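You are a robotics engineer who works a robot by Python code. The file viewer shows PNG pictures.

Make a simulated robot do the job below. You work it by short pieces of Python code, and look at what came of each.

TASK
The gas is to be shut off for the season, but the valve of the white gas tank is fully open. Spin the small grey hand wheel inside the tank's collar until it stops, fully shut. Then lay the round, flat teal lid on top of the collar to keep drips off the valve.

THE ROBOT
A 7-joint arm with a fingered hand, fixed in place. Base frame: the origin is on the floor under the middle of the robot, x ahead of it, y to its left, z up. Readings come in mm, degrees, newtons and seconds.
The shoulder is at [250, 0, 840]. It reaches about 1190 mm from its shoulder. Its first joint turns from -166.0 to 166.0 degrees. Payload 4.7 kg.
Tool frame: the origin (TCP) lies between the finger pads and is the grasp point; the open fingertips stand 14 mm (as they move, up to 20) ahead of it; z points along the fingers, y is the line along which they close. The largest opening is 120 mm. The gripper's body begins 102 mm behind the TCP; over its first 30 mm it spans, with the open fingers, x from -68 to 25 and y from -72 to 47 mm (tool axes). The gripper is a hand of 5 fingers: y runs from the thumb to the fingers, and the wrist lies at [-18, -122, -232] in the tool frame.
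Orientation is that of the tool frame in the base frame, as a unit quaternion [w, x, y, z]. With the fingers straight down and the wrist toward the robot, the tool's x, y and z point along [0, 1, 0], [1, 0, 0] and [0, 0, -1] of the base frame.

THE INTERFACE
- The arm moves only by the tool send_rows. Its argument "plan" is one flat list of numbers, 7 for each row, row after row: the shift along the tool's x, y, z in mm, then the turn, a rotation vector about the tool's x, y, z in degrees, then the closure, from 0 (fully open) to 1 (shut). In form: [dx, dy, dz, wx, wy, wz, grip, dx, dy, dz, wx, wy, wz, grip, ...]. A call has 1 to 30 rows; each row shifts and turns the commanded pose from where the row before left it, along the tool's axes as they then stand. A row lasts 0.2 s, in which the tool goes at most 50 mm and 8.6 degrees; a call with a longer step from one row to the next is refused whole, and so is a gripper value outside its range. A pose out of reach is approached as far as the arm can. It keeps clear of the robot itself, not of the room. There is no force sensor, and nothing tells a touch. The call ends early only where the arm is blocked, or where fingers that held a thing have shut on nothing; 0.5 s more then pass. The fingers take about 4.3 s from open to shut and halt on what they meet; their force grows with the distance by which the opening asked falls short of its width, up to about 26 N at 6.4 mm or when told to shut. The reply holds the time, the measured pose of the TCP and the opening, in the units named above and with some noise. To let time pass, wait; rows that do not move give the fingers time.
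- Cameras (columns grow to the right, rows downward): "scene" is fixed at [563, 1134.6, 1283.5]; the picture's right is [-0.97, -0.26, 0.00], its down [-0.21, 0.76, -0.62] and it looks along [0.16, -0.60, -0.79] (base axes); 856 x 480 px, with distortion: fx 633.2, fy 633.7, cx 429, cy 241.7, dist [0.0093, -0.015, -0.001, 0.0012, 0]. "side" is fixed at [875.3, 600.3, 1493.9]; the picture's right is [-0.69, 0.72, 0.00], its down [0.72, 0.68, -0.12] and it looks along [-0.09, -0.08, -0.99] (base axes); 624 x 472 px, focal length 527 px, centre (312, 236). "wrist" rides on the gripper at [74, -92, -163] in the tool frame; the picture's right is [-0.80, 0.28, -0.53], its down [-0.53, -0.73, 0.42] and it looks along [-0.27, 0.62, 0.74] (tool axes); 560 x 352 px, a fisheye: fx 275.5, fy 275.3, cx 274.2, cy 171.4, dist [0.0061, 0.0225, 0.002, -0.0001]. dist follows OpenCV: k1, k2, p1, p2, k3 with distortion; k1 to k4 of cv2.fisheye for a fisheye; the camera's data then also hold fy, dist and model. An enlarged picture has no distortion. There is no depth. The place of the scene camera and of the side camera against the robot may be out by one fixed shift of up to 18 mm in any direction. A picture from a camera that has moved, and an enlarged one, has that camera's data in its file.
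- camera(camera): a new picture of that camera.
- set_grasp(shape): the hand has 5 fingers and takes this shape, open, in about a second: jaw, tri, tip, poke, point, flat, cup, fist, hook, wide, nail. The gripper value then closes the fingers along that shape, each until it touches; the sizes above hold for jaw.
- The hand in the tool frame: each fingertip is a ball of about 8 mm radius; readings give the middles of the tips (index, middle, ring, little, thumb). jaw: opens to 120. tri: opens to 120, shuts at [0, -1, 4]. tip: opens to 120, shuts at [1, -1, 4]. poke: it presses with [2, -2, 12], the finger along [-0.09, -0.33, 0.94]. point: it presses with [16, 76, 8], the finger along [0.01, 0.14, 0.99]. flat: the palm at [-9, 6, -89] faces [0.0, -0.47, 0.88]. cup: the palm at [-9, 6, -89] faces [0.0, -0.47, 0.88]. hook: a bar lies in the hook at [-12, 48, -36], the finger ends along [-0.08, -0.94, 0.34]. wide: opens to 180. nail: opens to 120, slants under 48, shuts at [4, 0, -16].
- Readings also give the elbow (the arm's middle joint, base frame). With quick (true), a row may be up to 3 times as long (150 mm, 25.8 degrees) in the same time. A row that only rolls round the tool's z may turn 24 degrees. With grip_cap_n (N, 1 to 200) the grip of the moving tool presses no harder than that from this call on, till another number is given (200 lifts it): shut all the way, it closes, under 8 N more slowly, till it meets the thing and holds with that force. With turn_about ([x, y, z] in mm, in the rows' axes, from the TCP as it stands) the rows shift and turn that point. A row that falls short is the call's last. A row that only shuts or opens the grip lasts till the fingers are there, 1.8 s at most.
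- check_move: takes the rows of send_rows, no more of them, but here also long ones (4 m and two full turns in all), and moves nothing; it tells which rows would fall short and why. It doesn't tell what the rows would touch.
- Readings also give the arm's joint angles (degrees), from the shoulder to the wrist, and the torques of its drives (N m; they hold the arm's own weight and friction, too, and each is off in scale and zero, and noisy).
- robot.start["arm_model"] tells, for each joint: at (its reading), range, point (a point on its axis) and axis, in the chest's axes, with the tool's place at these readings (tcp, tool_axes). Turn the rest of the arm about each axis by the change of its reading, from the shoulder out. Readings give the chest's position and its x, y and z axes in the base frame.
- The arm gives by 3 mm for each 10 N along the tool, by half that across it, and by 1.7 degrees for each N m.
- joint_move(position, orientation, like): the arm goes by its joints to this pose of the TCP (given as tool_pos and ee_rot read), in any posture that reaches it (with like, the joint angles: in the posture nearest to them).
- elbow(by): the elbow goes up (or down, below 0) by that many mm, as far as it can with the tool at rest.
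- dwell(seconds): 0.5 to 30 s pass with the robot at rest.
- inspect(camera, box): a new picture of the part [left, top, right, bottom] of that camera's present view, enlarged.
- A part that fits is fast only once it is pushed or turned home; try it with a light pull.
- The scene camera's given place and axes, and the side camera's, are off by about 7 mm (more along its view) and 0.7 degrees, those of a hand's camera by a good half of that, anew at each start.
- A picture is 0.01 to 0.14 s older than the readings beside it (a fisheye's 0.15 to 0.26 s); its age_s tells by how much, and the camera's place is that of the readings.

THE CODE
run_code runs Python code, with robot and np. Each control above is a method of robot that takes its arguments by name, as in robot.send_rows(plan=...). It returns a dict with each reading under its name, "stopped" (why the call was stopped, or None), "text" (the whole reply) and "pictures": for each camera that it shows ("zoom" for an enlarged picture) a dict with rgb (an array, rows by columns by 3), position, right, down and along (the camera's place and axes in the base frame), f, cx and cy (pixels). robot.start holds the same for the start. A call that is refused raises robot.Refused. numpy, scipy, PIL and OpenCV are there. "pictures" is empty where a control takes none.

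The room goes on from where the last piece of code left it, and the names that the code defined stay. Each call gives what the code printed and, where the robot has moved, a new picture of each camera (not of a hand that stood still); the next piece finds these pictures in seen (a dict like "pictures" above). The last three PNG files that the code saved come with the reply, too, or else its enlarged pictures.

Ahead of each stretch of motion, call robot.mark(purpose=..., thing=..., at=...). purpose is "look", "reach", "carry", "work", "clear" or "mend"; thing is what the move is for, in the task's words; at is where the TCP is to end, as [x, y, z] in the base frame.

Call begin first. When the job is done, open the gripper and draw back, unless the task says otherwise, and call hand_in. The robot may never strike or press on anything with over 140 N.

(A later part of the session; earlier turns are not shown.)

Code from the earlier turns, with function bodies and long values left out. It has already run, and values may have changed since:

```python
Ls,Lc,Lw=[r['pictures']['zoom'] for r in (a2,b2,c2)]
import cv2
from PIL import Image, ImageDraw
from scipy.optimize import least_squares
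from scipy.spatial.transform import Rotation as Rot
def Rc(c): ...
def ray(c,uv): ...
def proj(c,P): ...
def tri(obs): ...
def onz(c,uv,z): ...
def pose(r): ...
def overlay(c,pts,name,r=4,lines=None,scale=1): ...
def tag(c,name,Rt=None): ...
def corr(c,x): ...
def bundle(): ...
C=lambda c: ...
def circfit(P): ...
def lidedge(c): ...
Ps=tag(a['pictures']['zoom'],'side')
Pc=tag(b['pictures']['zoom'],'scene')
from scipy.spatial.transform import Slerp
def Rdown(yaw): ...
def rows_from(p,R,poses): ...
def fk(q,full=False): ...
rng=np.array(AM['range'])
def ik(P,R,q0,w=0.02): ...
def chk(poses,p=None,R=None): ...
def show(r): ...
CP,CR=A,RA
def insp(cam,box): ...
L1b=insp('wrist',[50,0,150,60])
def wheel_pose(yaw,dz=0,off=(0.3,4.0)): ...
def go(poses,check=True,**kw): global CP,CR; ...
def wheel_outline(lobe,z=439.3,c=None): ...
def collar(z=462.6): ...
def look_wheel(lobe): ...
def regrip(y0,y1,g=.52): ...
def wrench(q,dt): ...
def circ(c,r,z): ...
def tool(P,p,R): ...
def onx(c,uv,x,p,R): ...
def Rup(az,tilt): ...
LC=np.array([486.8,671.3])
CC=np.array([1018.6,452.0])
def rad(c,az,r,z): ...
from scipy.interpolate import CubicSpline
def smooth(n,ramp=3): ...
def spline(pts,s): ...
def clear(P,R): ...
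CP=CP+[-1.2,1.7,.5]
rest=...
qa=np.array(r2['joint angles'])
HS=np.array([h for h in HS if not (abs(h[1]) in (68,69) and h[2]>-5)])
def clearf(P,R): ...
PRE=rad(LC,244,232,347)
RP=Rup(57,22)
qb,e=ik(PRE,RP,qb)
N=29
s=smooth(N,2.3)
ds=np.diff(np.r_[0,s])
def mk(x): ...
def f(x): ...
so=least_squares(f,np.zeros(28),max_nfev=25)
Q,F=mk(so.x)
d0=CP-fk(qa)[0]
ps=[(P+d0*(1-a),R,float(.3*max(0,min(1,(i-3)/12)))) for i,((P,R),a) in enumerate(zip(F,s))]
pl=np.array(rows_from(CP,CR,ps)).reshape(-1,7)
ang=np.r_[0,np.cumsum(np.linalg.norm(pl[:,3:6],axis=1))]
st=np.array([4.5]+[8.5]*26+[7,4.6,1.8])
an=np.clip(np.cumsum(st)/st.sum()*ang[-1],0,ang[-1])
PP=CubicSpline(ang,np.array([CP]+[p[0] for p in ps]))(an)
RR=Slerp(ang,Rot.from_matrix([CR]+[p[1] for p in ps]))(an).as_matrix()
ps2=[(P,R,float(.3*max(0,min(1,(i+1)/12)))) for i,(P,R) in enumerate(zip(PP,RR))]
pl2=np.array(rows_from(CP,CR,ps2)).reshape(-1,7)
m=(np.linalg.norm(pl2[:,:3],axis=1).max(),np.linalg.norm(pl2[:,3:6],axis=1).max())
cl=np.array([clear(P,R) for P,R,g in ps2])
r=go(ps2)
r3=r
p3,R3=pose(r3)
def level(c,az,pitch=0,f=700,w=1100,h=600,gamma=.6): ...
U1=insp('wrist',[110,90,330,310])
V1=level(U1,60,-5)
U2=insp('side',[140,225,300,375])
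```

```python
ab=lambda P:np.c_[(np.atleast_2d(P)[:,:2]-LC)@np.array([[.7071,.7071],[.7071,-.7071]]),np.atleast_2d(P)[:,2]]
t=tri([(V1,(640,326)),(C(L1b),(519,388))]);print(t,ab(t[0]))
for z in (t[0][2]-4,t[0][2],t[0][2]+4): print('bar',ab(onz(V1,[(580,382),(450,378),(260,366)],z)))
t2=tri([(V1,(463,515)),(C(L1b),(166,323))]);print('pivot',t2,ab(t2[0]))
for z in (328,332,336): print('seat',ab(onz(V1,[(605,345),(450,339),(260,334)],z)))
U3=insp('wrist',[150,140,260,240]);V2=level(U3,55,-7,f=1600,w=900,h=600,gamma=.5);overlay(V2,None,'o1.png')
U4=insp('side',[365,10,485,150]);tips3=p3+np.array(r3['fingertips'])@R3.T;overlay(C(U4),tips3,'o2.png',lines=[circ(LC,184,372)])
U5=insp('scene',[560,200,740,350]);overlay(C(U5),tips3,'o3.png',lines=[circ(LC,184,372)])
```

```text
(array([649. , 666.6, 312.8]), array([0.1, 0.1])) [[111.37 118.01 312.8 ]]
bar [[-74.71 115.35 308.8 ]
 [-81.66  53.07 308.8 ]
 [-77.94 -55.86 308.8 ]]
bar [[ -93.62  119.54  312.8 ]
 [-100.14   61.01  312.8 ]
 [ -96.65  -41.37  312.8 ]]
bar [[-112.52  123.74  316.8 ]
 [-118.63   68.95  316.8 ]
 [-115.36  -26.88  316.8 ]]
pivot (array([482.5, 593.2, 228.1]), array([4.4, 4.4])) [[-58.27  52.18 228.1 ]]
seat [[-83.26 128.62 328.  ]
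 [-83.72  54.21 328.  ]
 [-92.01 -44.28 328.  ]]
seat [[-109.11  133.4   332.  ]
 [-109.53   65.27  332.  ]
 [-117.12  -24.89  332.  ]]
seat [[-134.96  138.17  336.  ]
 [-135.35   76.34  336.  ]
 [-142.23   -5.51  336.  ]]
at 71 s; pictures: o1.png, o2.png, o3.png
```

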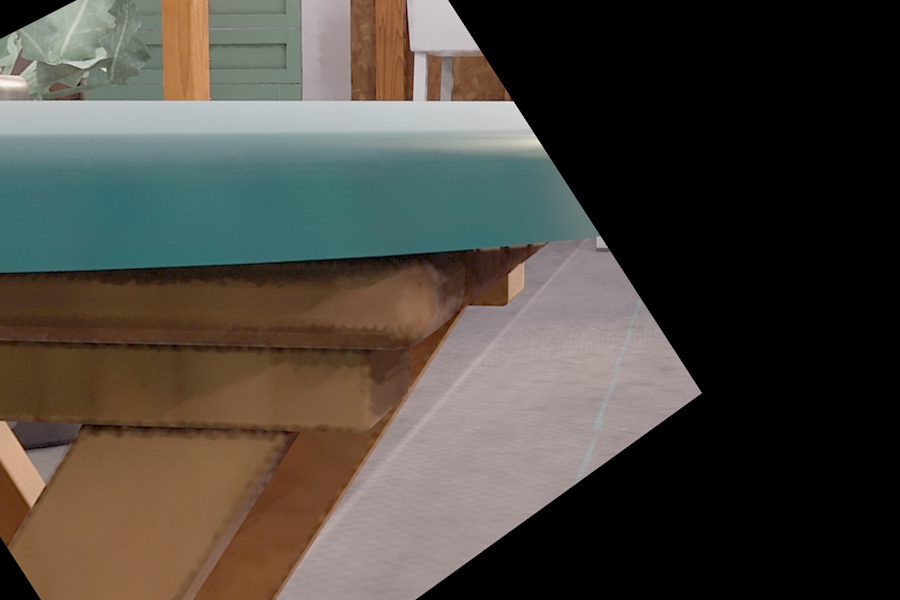

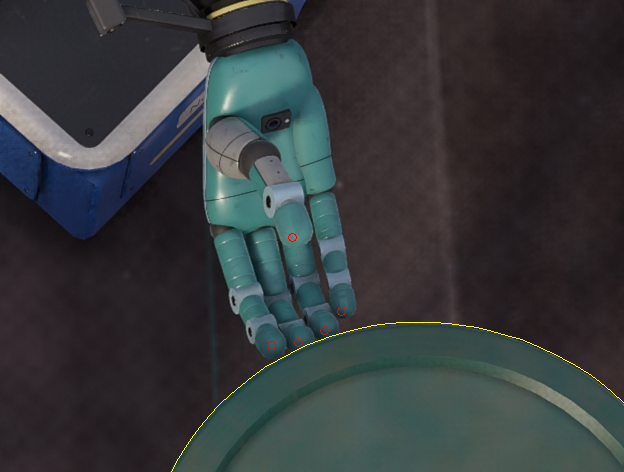

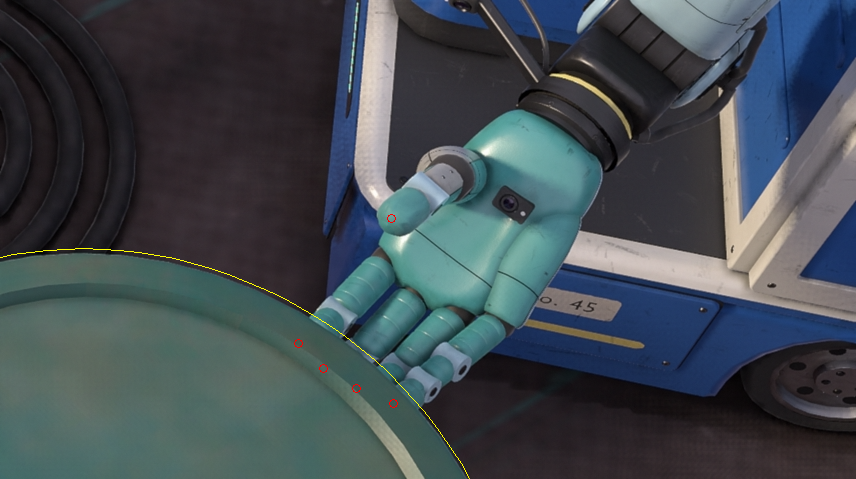

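```python
GP=rad(LC,232,151,362);RG=Rup(46,22)
CP=CP+[.6,-.4,-.3]
S=CP.copy();ps=[]
for f_,zf,g in [(.07,.25,.345),(.22,.6,.39),(.42,.9,.435),(.63,1,.48),(.82,1,.525),(.95,1,.56),(1,1,.58)]:
    P=S+(GP-S)*f_;P[2]=S[2]+(GP[2]-S[2])*zf;ps.append((P,Rup(57-11*f_,22),g))
ps+=[(GP,RG,1.),(GP,RG,1.)]
r=go(ps);r4=r
U1=insp('wrist',[60,70,330,320]);V1=level(U1,50,-5,f=550);overlay(V1,None,'o1.png',lines=[circ(LC,184,375),circ(LC,184,350)])
U5=insp('scene',[560,240,760,400]);overlay(C(U5),None,'o3.png',lines=[circ(LC,184,372)])
```

```text
t 74.7 stopped None pos [392.  553.7 361.4] yaw 45.3 z [0.64 0.67 0.37] w 23.7
 tips [[5.9, 19.7, 4.2], [-12.6, 19.9, 4.1], [-32.8, 18.4, -0.1], [-51.5, 17.8, -14.3], [0.4, -21.3, 3.0]]
 q [-97.8, 53.6, 67.0, 65.6, -129.4, 78.5, 4.6] tau [-0.76, -32.75, -16.64, -2.7, 0.14, 2.64, 0.09]
 err [-1.84  1.39 -0.6 ] [-0.47  0.01  0.07]
at 75 s; pictures: scene, wrist, side, o1.png, o3.png
```

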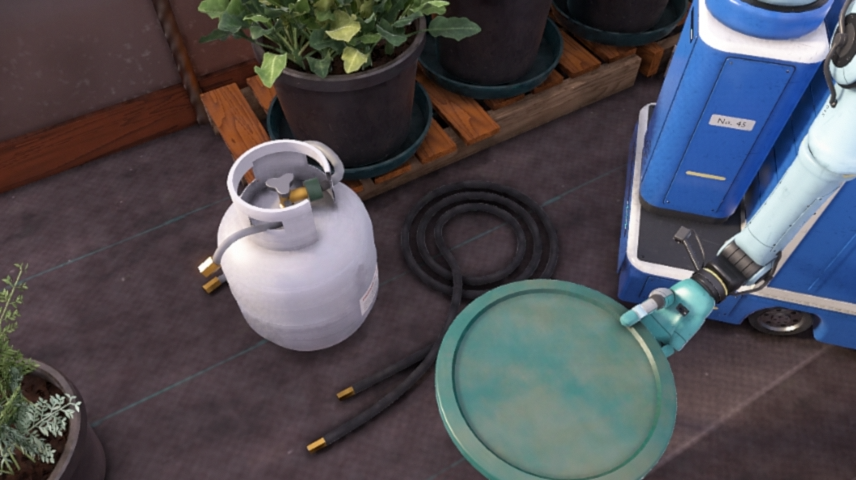

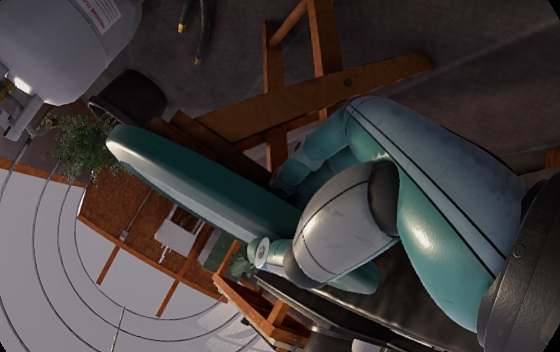

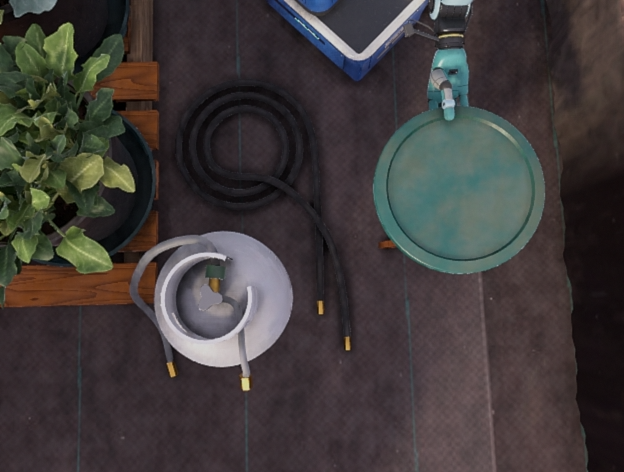

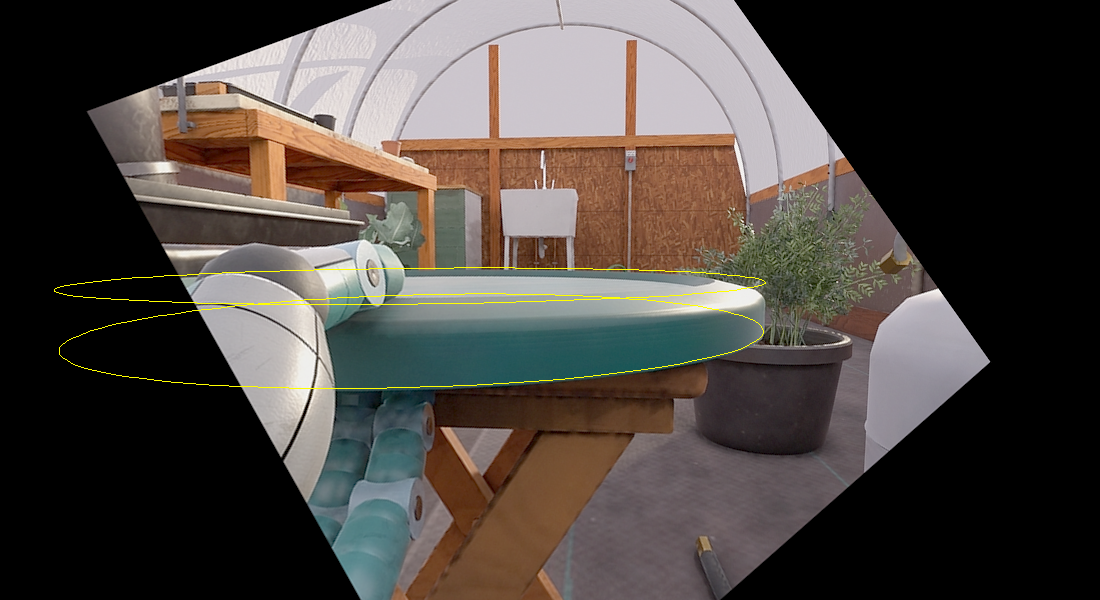

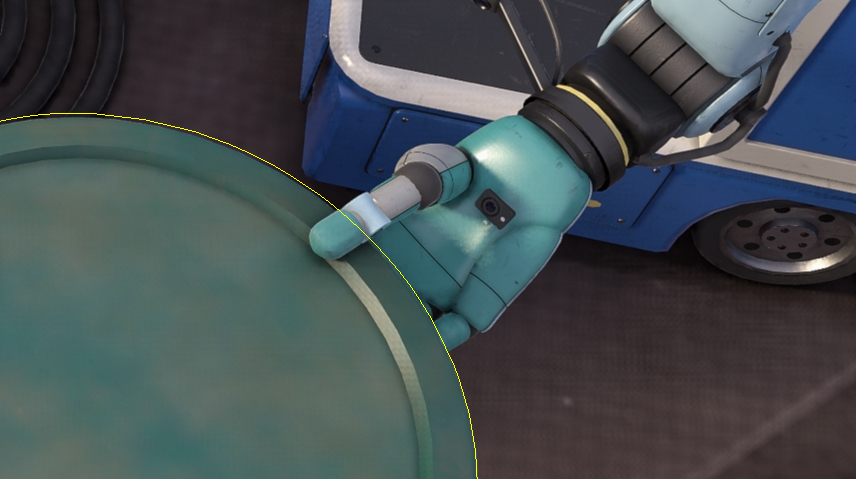

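```python
p4,R4=pose(r4)
robot.mark(purpose='carry',thing='round, flat teal lid',at=[float(v) for v in rad(CC,186,151,474)])
r=go([(GP+[0,0,z],RG,1.) for z in (3,9,17,26,33,36)]);r5=r
U1=insp('wrist',[60,70,330,320]);V1=level(U1,50,-5,f=550);overlay(V1,None,'o1.png',lines=[circ(LC,184,375+36),circ(LC,184,350+36)])
```

```text
t 76.5 stopped None pos [394.4 552.4 397.4] yaw 45.2 z [0.65 0.67 0.37] w 22.6
 tips [[6.6, 19.9, 4.6], [-12.6, 19.9, 4.1], [-32.8, 18.4, -0.1], [-51.5, 17.8, -14.3], [1.2, -21.9, 3.3]]
 q [-97.7, 48.0, 67.8, 70.1, -129.1, 78.5, 4.5] tau [-0.57, -32.72, -18.61, -3.68, 0.21, 3.53, 0.03]
 err [ 0.56  0.09 -0.6 ] [-0.22 -0.13 -0.23]
at 76 s; pictures: scene, wrist, side, o1.png
```

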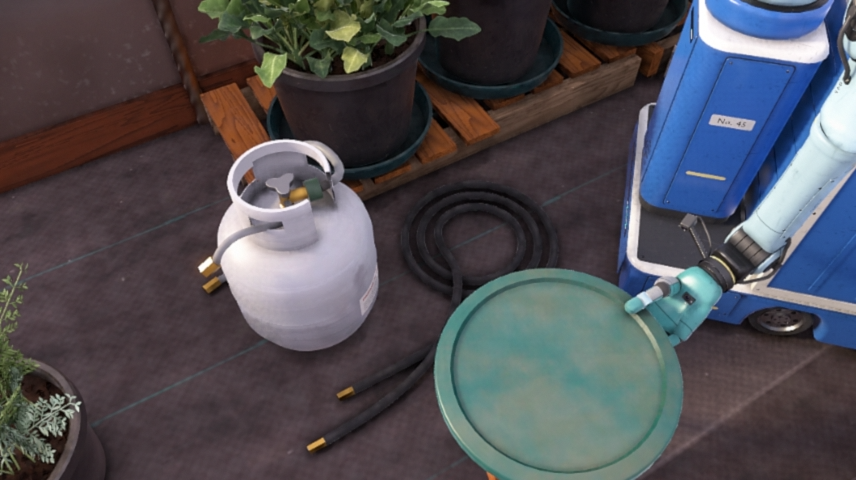

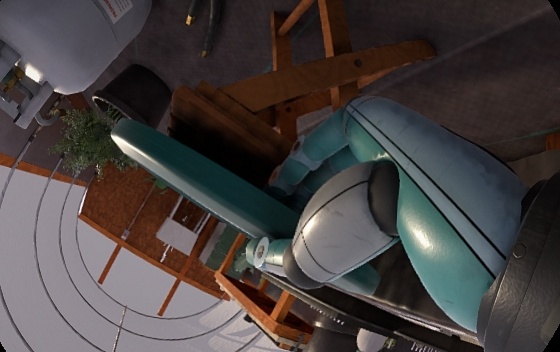

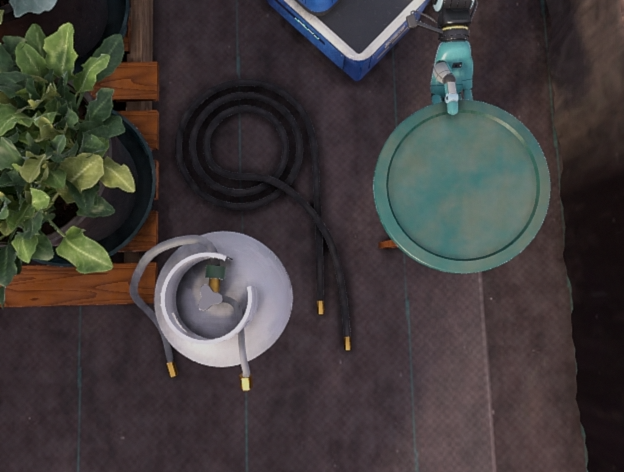

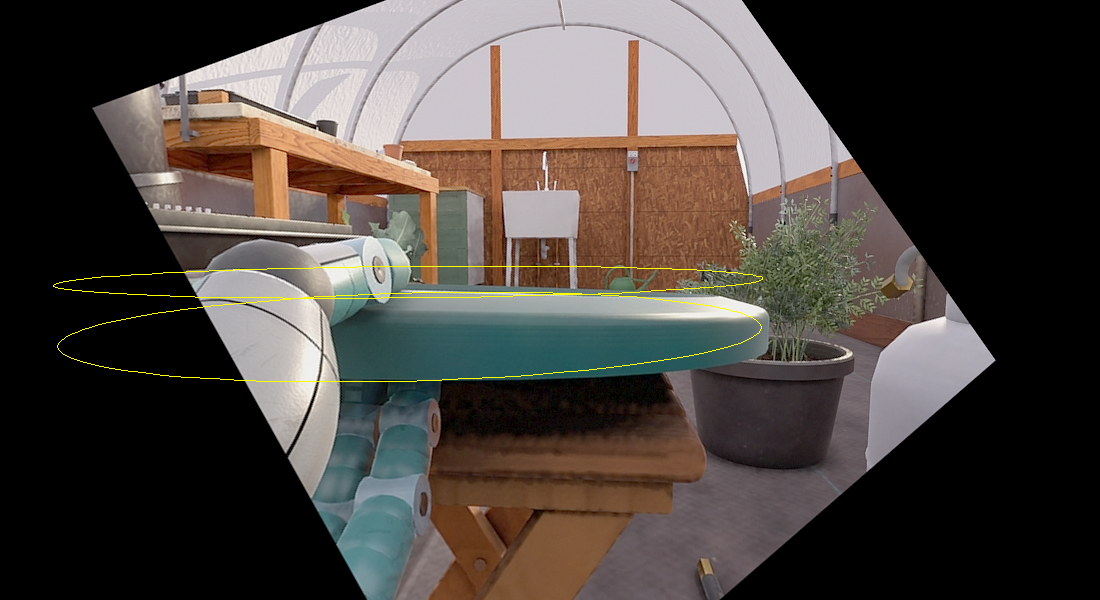

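```python
aa=np.linspace(0,2*np.pi,160,endpoint=False)
LM=np.concatenate([np.c_[r_*np.cos(aa),r_*np.sin(aa),0*aa+h] for r_,h in ((184.3,0),(184.3,20),(181.5,22.5),(159,25.5))])
def lidpts(x): return LM@Rot.from_rotvec(np.radians([x[3],x[4],0])).as_matrix().T+x[:3]
def hull(c,x):
    uv=proj(c,lidpts(x));return uv[cv2.convexHull(uv.astype(np.float32),returnPoints=False).ravel()]
def hdist(H,e):
    d=np.roll(H,-1,0)-H;n=np.c_[d[:,1],-d[:,0]];n/=np.linalg.norm(n,axis=1)[:,None]+1e-12
    if ((H.mean(0)-H[0])@n[0])>0:n=-n
    return (e@n.T-(H*n).sum(1)).max(1)
def fitlid(obs,x0):
    def f(x): return np.concatenate([w*hdist(hull(c,x),np.array(e,float))*np.linalg.norm(x[:3]-c['position'])/c['f'] for c,e,w in obs])
    s=least_squares(f,x0,loss='cauchy',f_scale=1.5,diff_step=None,x_scale=[1,1,1,.3,.3]);print('fit',s.x,np.median(abs(s.fun)));return s.x
def drawhull(c,x,name,extra=[]):
    im=Image.fromarray(c['rgb']);d=ImageDraw.Draw(im);H=hull(c,x);d.line([tuple(v) for v in np.r_[H,H[:1]]],fill=(255,255,0))
    for L in extra: d.line([tuple(v) for v in proj(c,L)],fill=(255,0,0))
    im.save(name)
x00=fitlid([(C(Ls),lidedge(Ls)[::2],1),(C(Lc),lidedge(Lc)[::2],1)],np.r_[LC,350,0,0])
A1=insp('side',[360,85,565,290]);A2=insp('scene',[410,250,710,480])
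ew=[(430,283),(520,285),(590,288),(660,292),(720,298),(768,330),(750,362),(690,371),(600,376),(480,379),(360,380)]
x5=fitlid([(C(A1),lidedge(A1)[::2],1),(C(A2),lidedge(A2)[::2],1),(V1,ew,2)],np.r_[LC,378,-1,3])
drawhull(V1,x5,'o1.png');drawhull(C(A1),x5,'o2.png');drawhull(C(A2),x5,'o3.png')
print(lidpts(x5)[:,2].min())
```

```text
fit [487.27 671.34 349.6    0.13   0.26] 0.3268410997070064
fit [488.27 668.6  378.17  -0.88   3.72] 0.6840029334644038
365.8994963338213
at 76 s; pictures: o1.png, o2.png, o3.png
```

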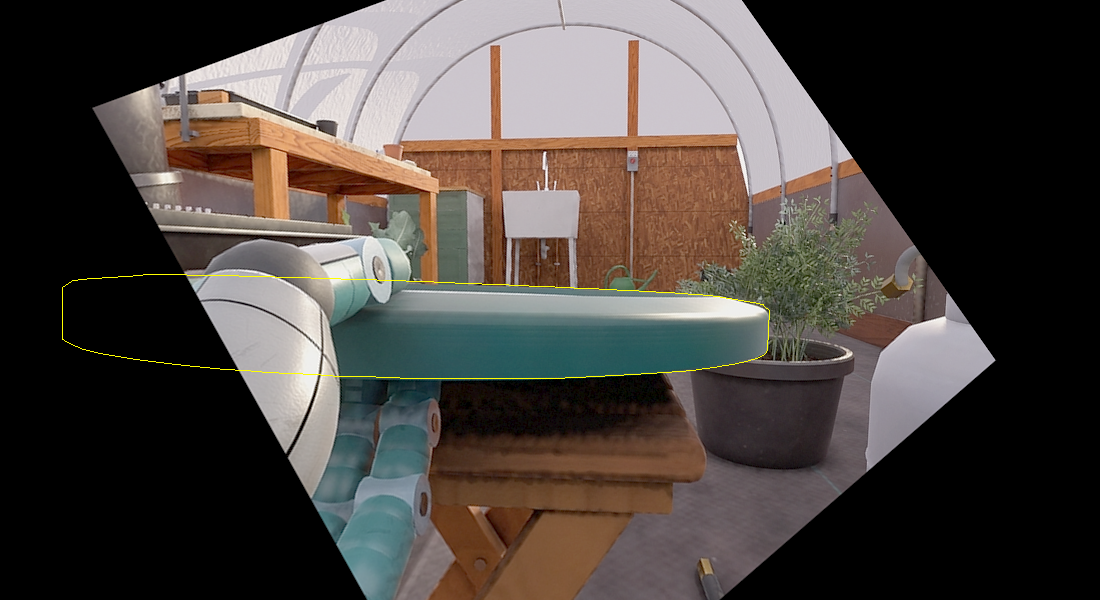

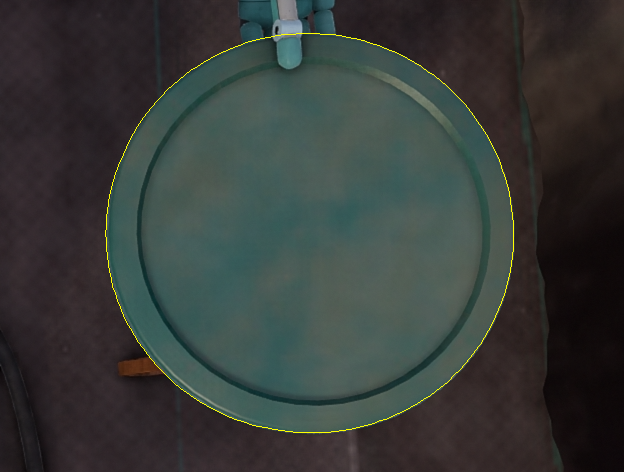

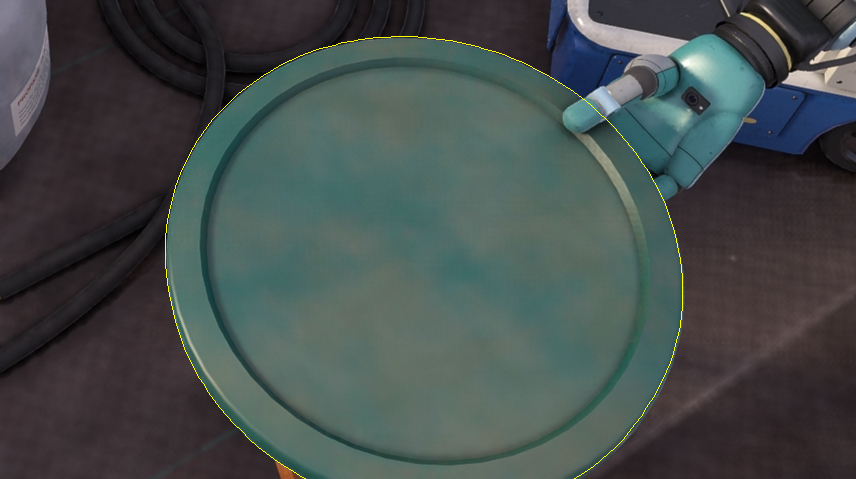

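```python
t=tri([(C(Ps),(172,411)),(C(Pc),(238,237))]);print('leaf tip',t,np.linalg.norm(t[0][:2]-CC))
t=tri([(C(Ps),(205,292)),(C(Pc),(445,198))]);print('leaf tip2',t,np.linalg.norm(t[0][:2]-CC))
print('hose',onz(C(U2),[(300,110),(280,65),(240,45),(150,62),(70,120)],395)-np.r_[CC,0])
def inhand(x,P,R):
    Rl=Rot.from_rotvec(np.radians([x[3],x[4],0])).as_matrix();return Rl.T@(P-x[:3]),Rl.T@R
hp,hR=inhand(x5,CP,CR)
def hand_for(c,dyaw,tilt=(0,0)):
    M=Rot.from_euler('z',dyaw,degrees=True).as_matrix()@Rot.from_rotvec(np.radians([tilt[0],tilt[1],0])).as_matrix();return np.array(c)+M@hp,M@hR
CC=np.array([1018.8,452.8])
N=28;s=smooth(N,6)
cp=spline([x5[:3],[520,656,425],[620,615,485],[780,550,515],[920,493,510],[CC[0],CC[1],493]],s)
DY=-50
ps=[hand_for(c,DY*a,x5[3:]*max(0,1-a/.2))+(1.,) for c,a in zip(cp,s)]
pl=np.array(rows_from(CP,CR,ps)).reshape(-1,7);print(np.linalg.norm(pl[:,:3],axis=1),np.linalg.norm(pl[:,3:6],axis=1))
print(ps[-1][0],chk(ps+[hand_for(np.r_[CC,462],DY)+(1.,)],CP,CR))
```

```text
leaf tip (array([1093.5,  300.3,  517.6]), array([0.5, 0.5])) 169.18303697475108
leaf tip2 (array([964.6, 226.3, 520.7]), array([1.5, 1.5])) 232.07001098806367
hose [[ -59.92  -48.18  395.  ]
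 [ -72.05  -78.95  395.  ]
 [ -63.17 -107.74  395.  ]
 [ -13.79 -143.19  395.  ]
 [  50.   -154.21  395.  ]]
[ 2.49  6.62 10.63 14.14 16.58 20.23 22.97 24.06 23.63 22.4  23.01 23.63 23.99 24.11 24.05 23.89 24.1  24.42 24.67 24.86 24.98 25.11 23.74 19.73
 15.57 11.31  6.98  2.62] [0.24 0.64 1.04 1.45 1.85 2.25 2.41 2.27 2.25 2.25 2.25 2.25 2.25 2.25 2.25 2.25 2.25 2.25 2.25 2.25 2.25 2.25 2.1  1.73 1.35 0.98 0.6  0.23]
[868.17 451.03 504.89] every row is in reach
at 76 s; pictures: scene, wrist, side
```

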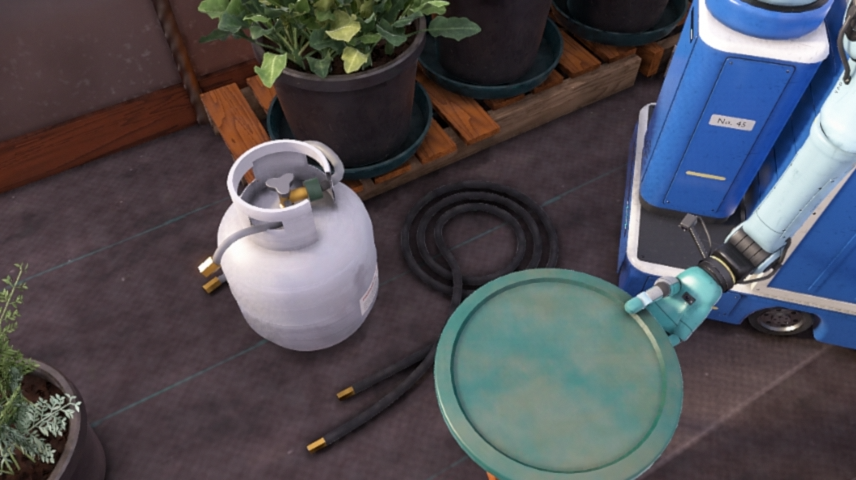

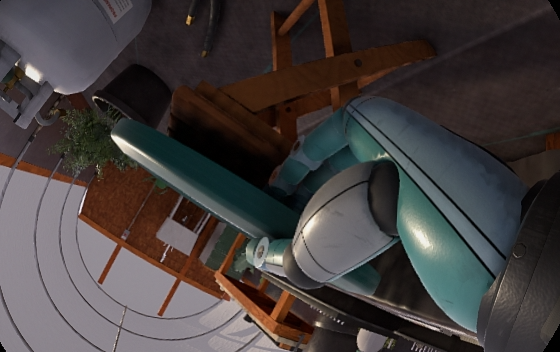

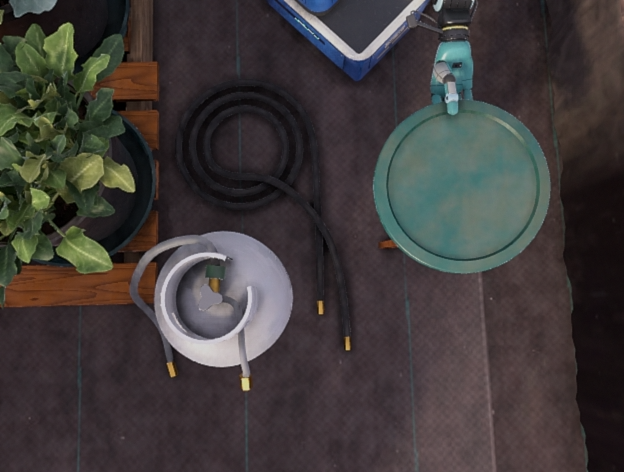

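```python
N=27;s=smooth(N,6)
cp=spline([x5[:3],[520,656,425],[620,617,485],[780,557,515],[910,506,509],[CC[0]-25,CC[1]+20,492]],s)
ps=[hand_for(c,DY*a,x5[3:]*max(0,1-a/.2))+(1.,) for c,a in zip(cp,s)]
r=go(ps);r6=r
U1=insp('wrist',[60,70,330,320]);V1=level(U1,0,-5,f=550)
A1=insp('side',[110,180,330,400]);A2=insp('scene',[165,80,415,280])
xe=np.r_[cp[-1],0,0]
drawhull(V1,xe,'o1.png',[circ(CC,88,462.6)]);drawhull(C(A1),xe,'o2.png');drawhull(C(A2),xe,'o3.png')
```

```text
t 82.4 stopped None pos [843.5 471.3 504.2] yaw -7.7 z [ 0.9  -0.05  0.42] w 22.5
 tips [[7.2, 20.3, 5.5], [-13.2, 21.0, 4.1], [-31.9, 17.3, -0.2], [-51.5, 17.8, -14.3], [0.0, -21.6, 2.9]]
 q [-56.7, 50.3, 50.5, 59.3, -113.7, 69.3, -20.3] tau [-0.34, -42.2, -28.12, -10.68, -1.2, 3.39, 0.08]
 err [0.33 0.27 0.31] [ 0.4   0.03 -0.07]
at 82 s; pictures: scene, wrist, side, o1.png, o2.png, o3.png
```

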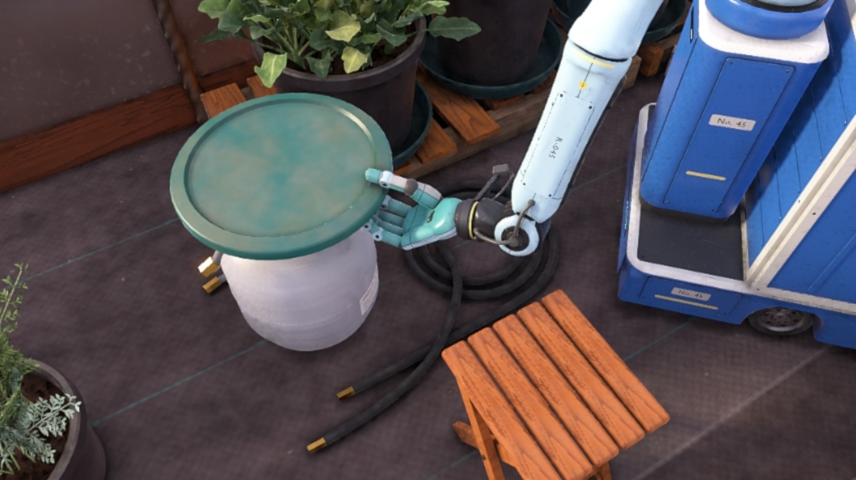

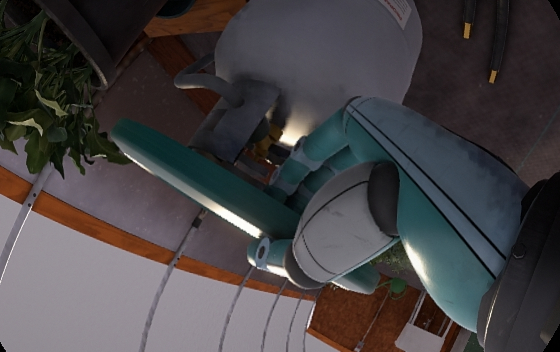

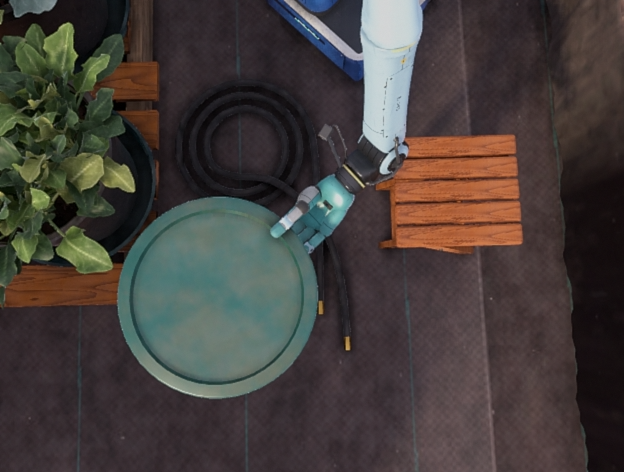

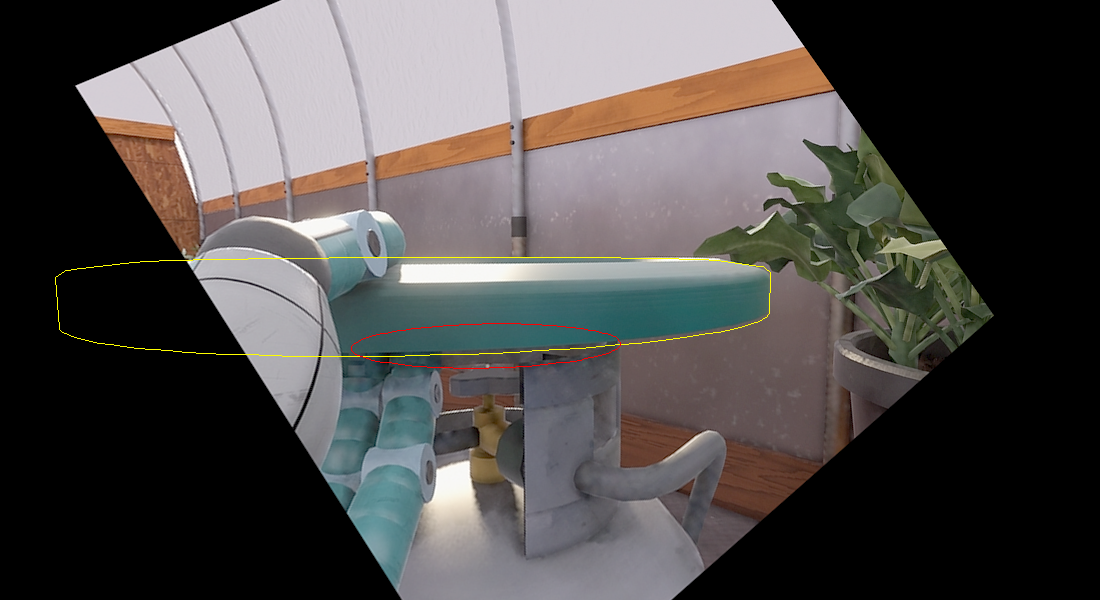

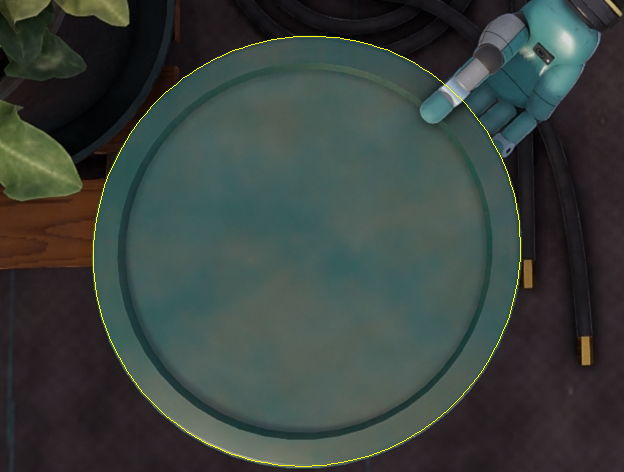

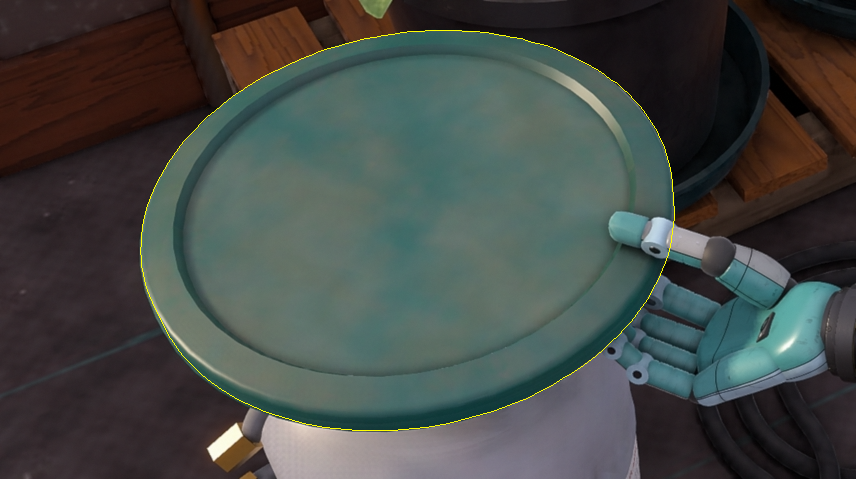

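```python
ps=[hand_for([CC[0]+a,CC[1]+b,z],DY)+(1.,) for a,b,z in [(-21,17,489),(-13,10,483),(-5,4,477),(-1,1,471),(0,0,466.5),(0,0,463.5),(0,0,461.7)]]
r=go(ps);r7=r
U1=insp('wrist',[60,70,330,320]);V1=level(U1,0,-5,f=550)
A1=insp('side',[100,180,320,400]);A2=insp('scene',[150,80,400,280])
xe=np.r_[CC,462.6,0,0]
drawhull(V1,xe,'o1.png',[circ(CC,88,462.6)]);drawhull(C(A1),xe,'o2.png');drawhull(C(A2),xe,'o3.png')
```

```text
t 84.1 stopped None pos [867.5 451.7 474.9] yaw -8.1 z [ 0.9  -0.05  0.43] w 22.4
 tips [[7.2, 20.3, 5.5], [-13.2, 21.0, 4.1], [-31.9, 17.3, -0.2], [-51.5, 17.8, -14.3], [-0.3, -20.8, 3.3]]
 q [-53.8, 54.3, 50.2, 56.5, -116.9, 69.0, -19.2] tau [-0.84, -41.84, -27.29, -10.05, -1.02, 3.33, 0.04]
 err [-0.67  0.67  1.31] [ 0.06 -0.11  0.15]
at 84 s; pictures: scene, wrist, side, o1.png, o2.png, o3.png
```

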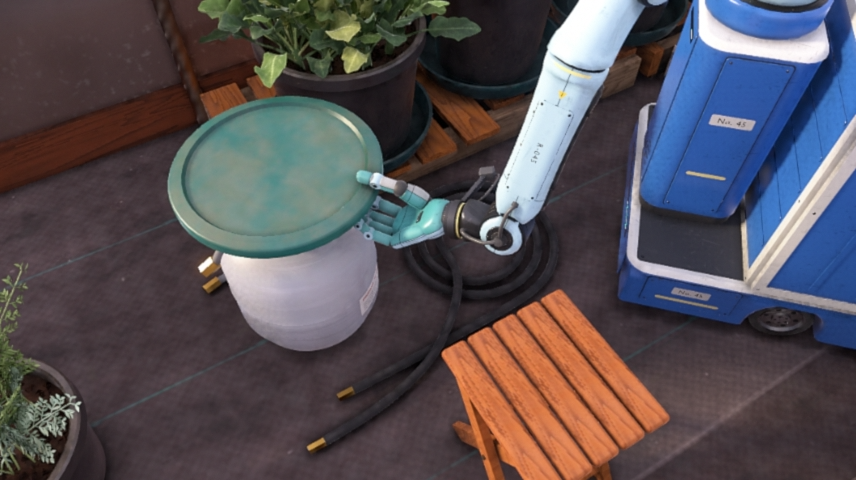

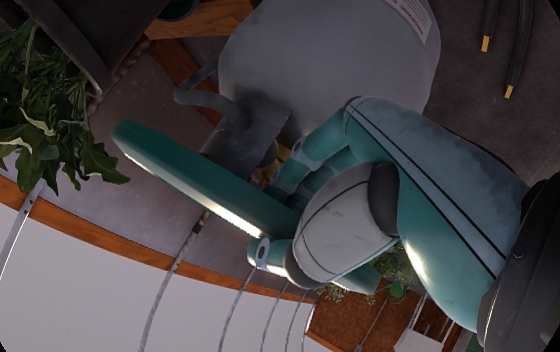

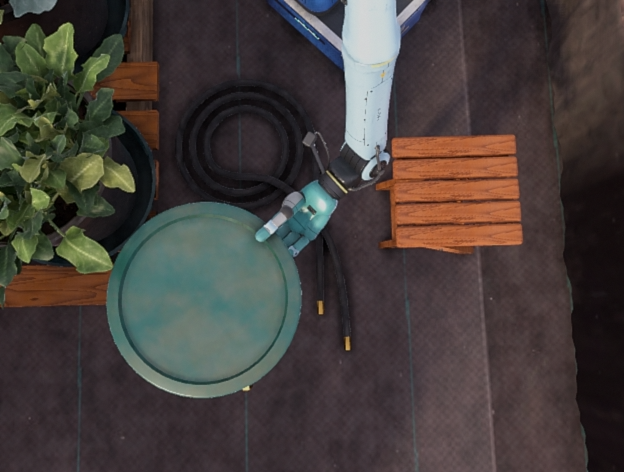

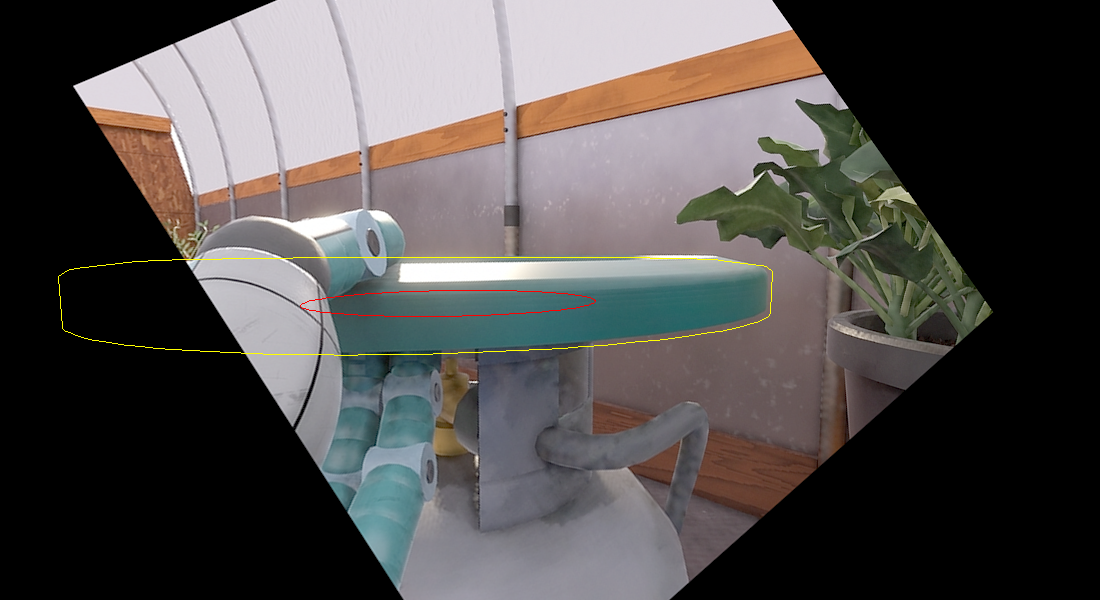

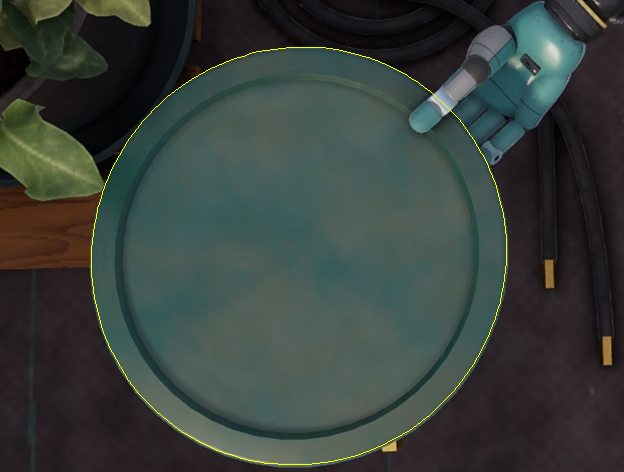

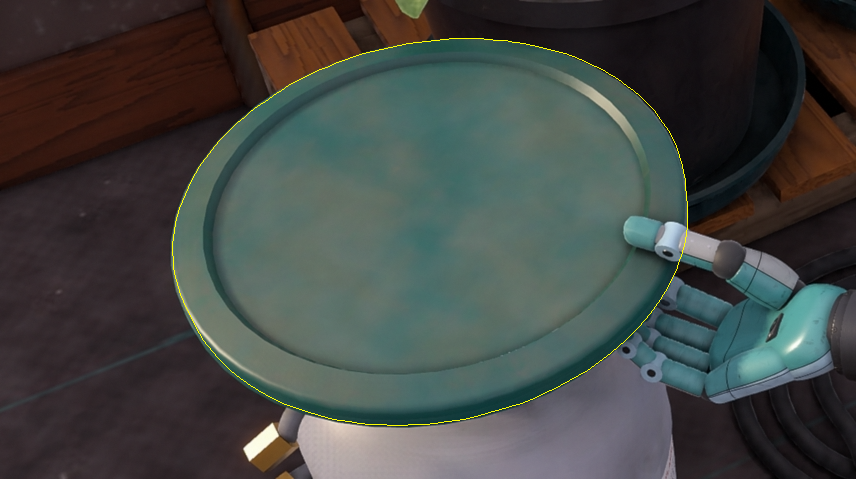

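```python
x7=fitlid([(C(A1),lidedge(A1)[::2],1),(C(A2),lidedge(A2)[::2],1)],xe)
r=go([hand_for([CC[0],CC[1],z],DY)+(1.,) for z in (460.2,459)]);r8=r
U1=insp('wrist',[60,70,330,320]);V1=level(U1,0,-5,f=550)
drawhull(V1,xe,'o1.png',[circ(CC,88,462.6)])
A1=insp('side',[100,180,320,400]);A2=insp('scene',[150,80,400,280])
x8=fitlid([(C(A1),lidedge(A1)[::2],1),(C(A2),lidedge(A2)[::2],1)],xe)
```

```text
fit [1018.51  454.33  464.15   -0.24   -0.61] 2.4661341839652504
t 84.7 stopped None pos [868.4 451.4 474. ] yaw -7.9 z [ 0.9  -0.05  0.43] w 22.0
 tips [[7.2, 20.3, 5.5], [-12.8, 20.0, 3.8], [-31.6, 17.2, -0.5], [-51.5, 17.8, -14.3], [-0.3, -20.8, 3.3]]
 q [-53.8, 54.7, 50.1, 56.2, -117.0, 69.2, -19.1] tau [-1.21, -40.37, -26.17, -9.74, -1.07, 2.69, 0.02]
 err [0.23 0.37 3.11] [ 0.19 -0.34  0.07]
fit [1018.54  454.56  464.68    0.2    -1.23] 2.7419498366614286
at 85 s; pictures: scene, wrist, side, o1.png
```

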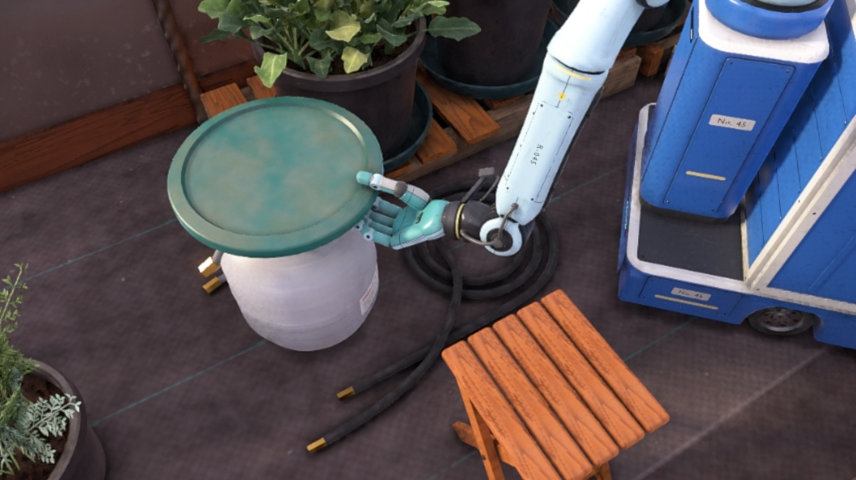

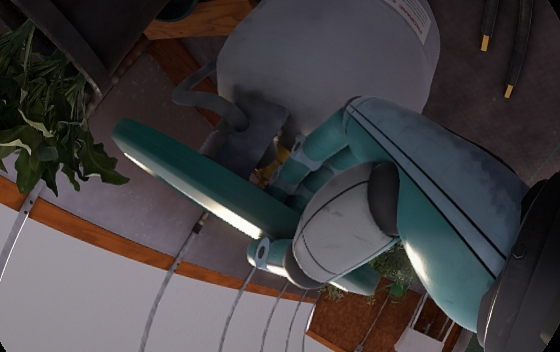

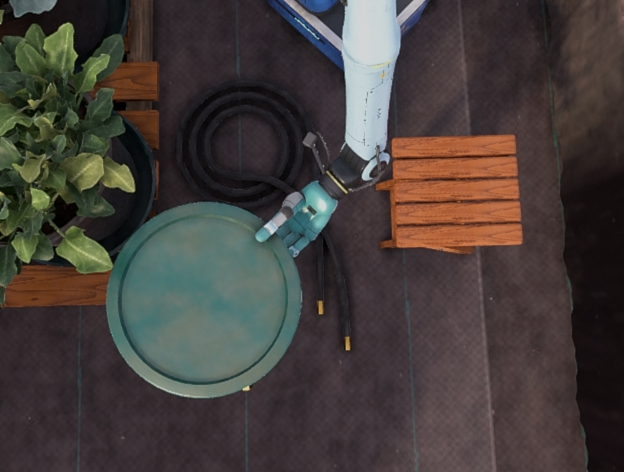

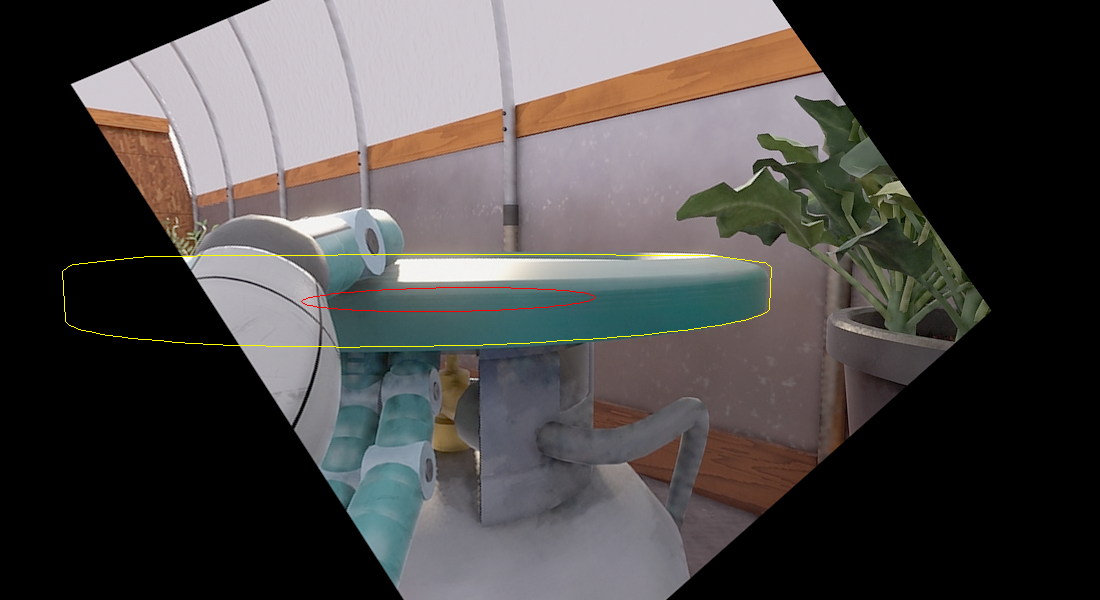

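```python
S=CP.copy();Rr_=CR.copy()
robot.mark(purpose='clear',thing='round, flat teal lid',at=[float(v) for v in S+[-160,0,5]])
ps=[(S,Rr_,.48)]+[(S+[-d,0,min(5,d*.2)],Rr_,g) for d,g in [(6,.43),(18,.38),(35,.33),(55,.28),(77,.23),(100,.18),(122,.13),(141,.08),(154,.04),(160,0.)]]
r=go(ps)
U1=insp('wrist',[60,70,330,320]);V1=level(U1,0,-5,f=800)
A1=insp('side',[100,180,320,400]);A2=insp('scene',[150,80,400,280])
drawhull(V1,xe,'o1.png',[circ(CC,88,462.6)]);drawhull(C(A1),xe,'o2.png');drawhull(C(A2),xe,'o3.png')
x9=fitlid([(C(A1),lidedge(A1)[::2],1),(C(A2),lidedge(A2)[::2],1)],xe)
```

```text
t 89.0 stopped None pos [708.8 450.8 475.4] yaw -8.3 z [ 0.91 -0.05  0.42] w 119.9
 tips [[7.1, 67.8, 4.0], [-12.8, 68.6, 4.8], [-33.1, 69.2, 1.1], [-50.9, 67.7, -21.4], [-0.1, -68.9, 1.9]]
 q [-67.9, 47.4, 56.3, 65.9, -105.3, 75.1, -12.3] tau [-0.6, -34.29, -21.49, -6.24, -0.38, 2.14, 0.05]
 err [ 0.63 -0.23 -0.49] [0.09 0.22 0.03]
fit [1018.77  454.39  463.29    0.28   -0.28] 1.5154860619382915
at 89 s; pictures: scene, wrist, side, o1.png, o2.png, o3.png
```

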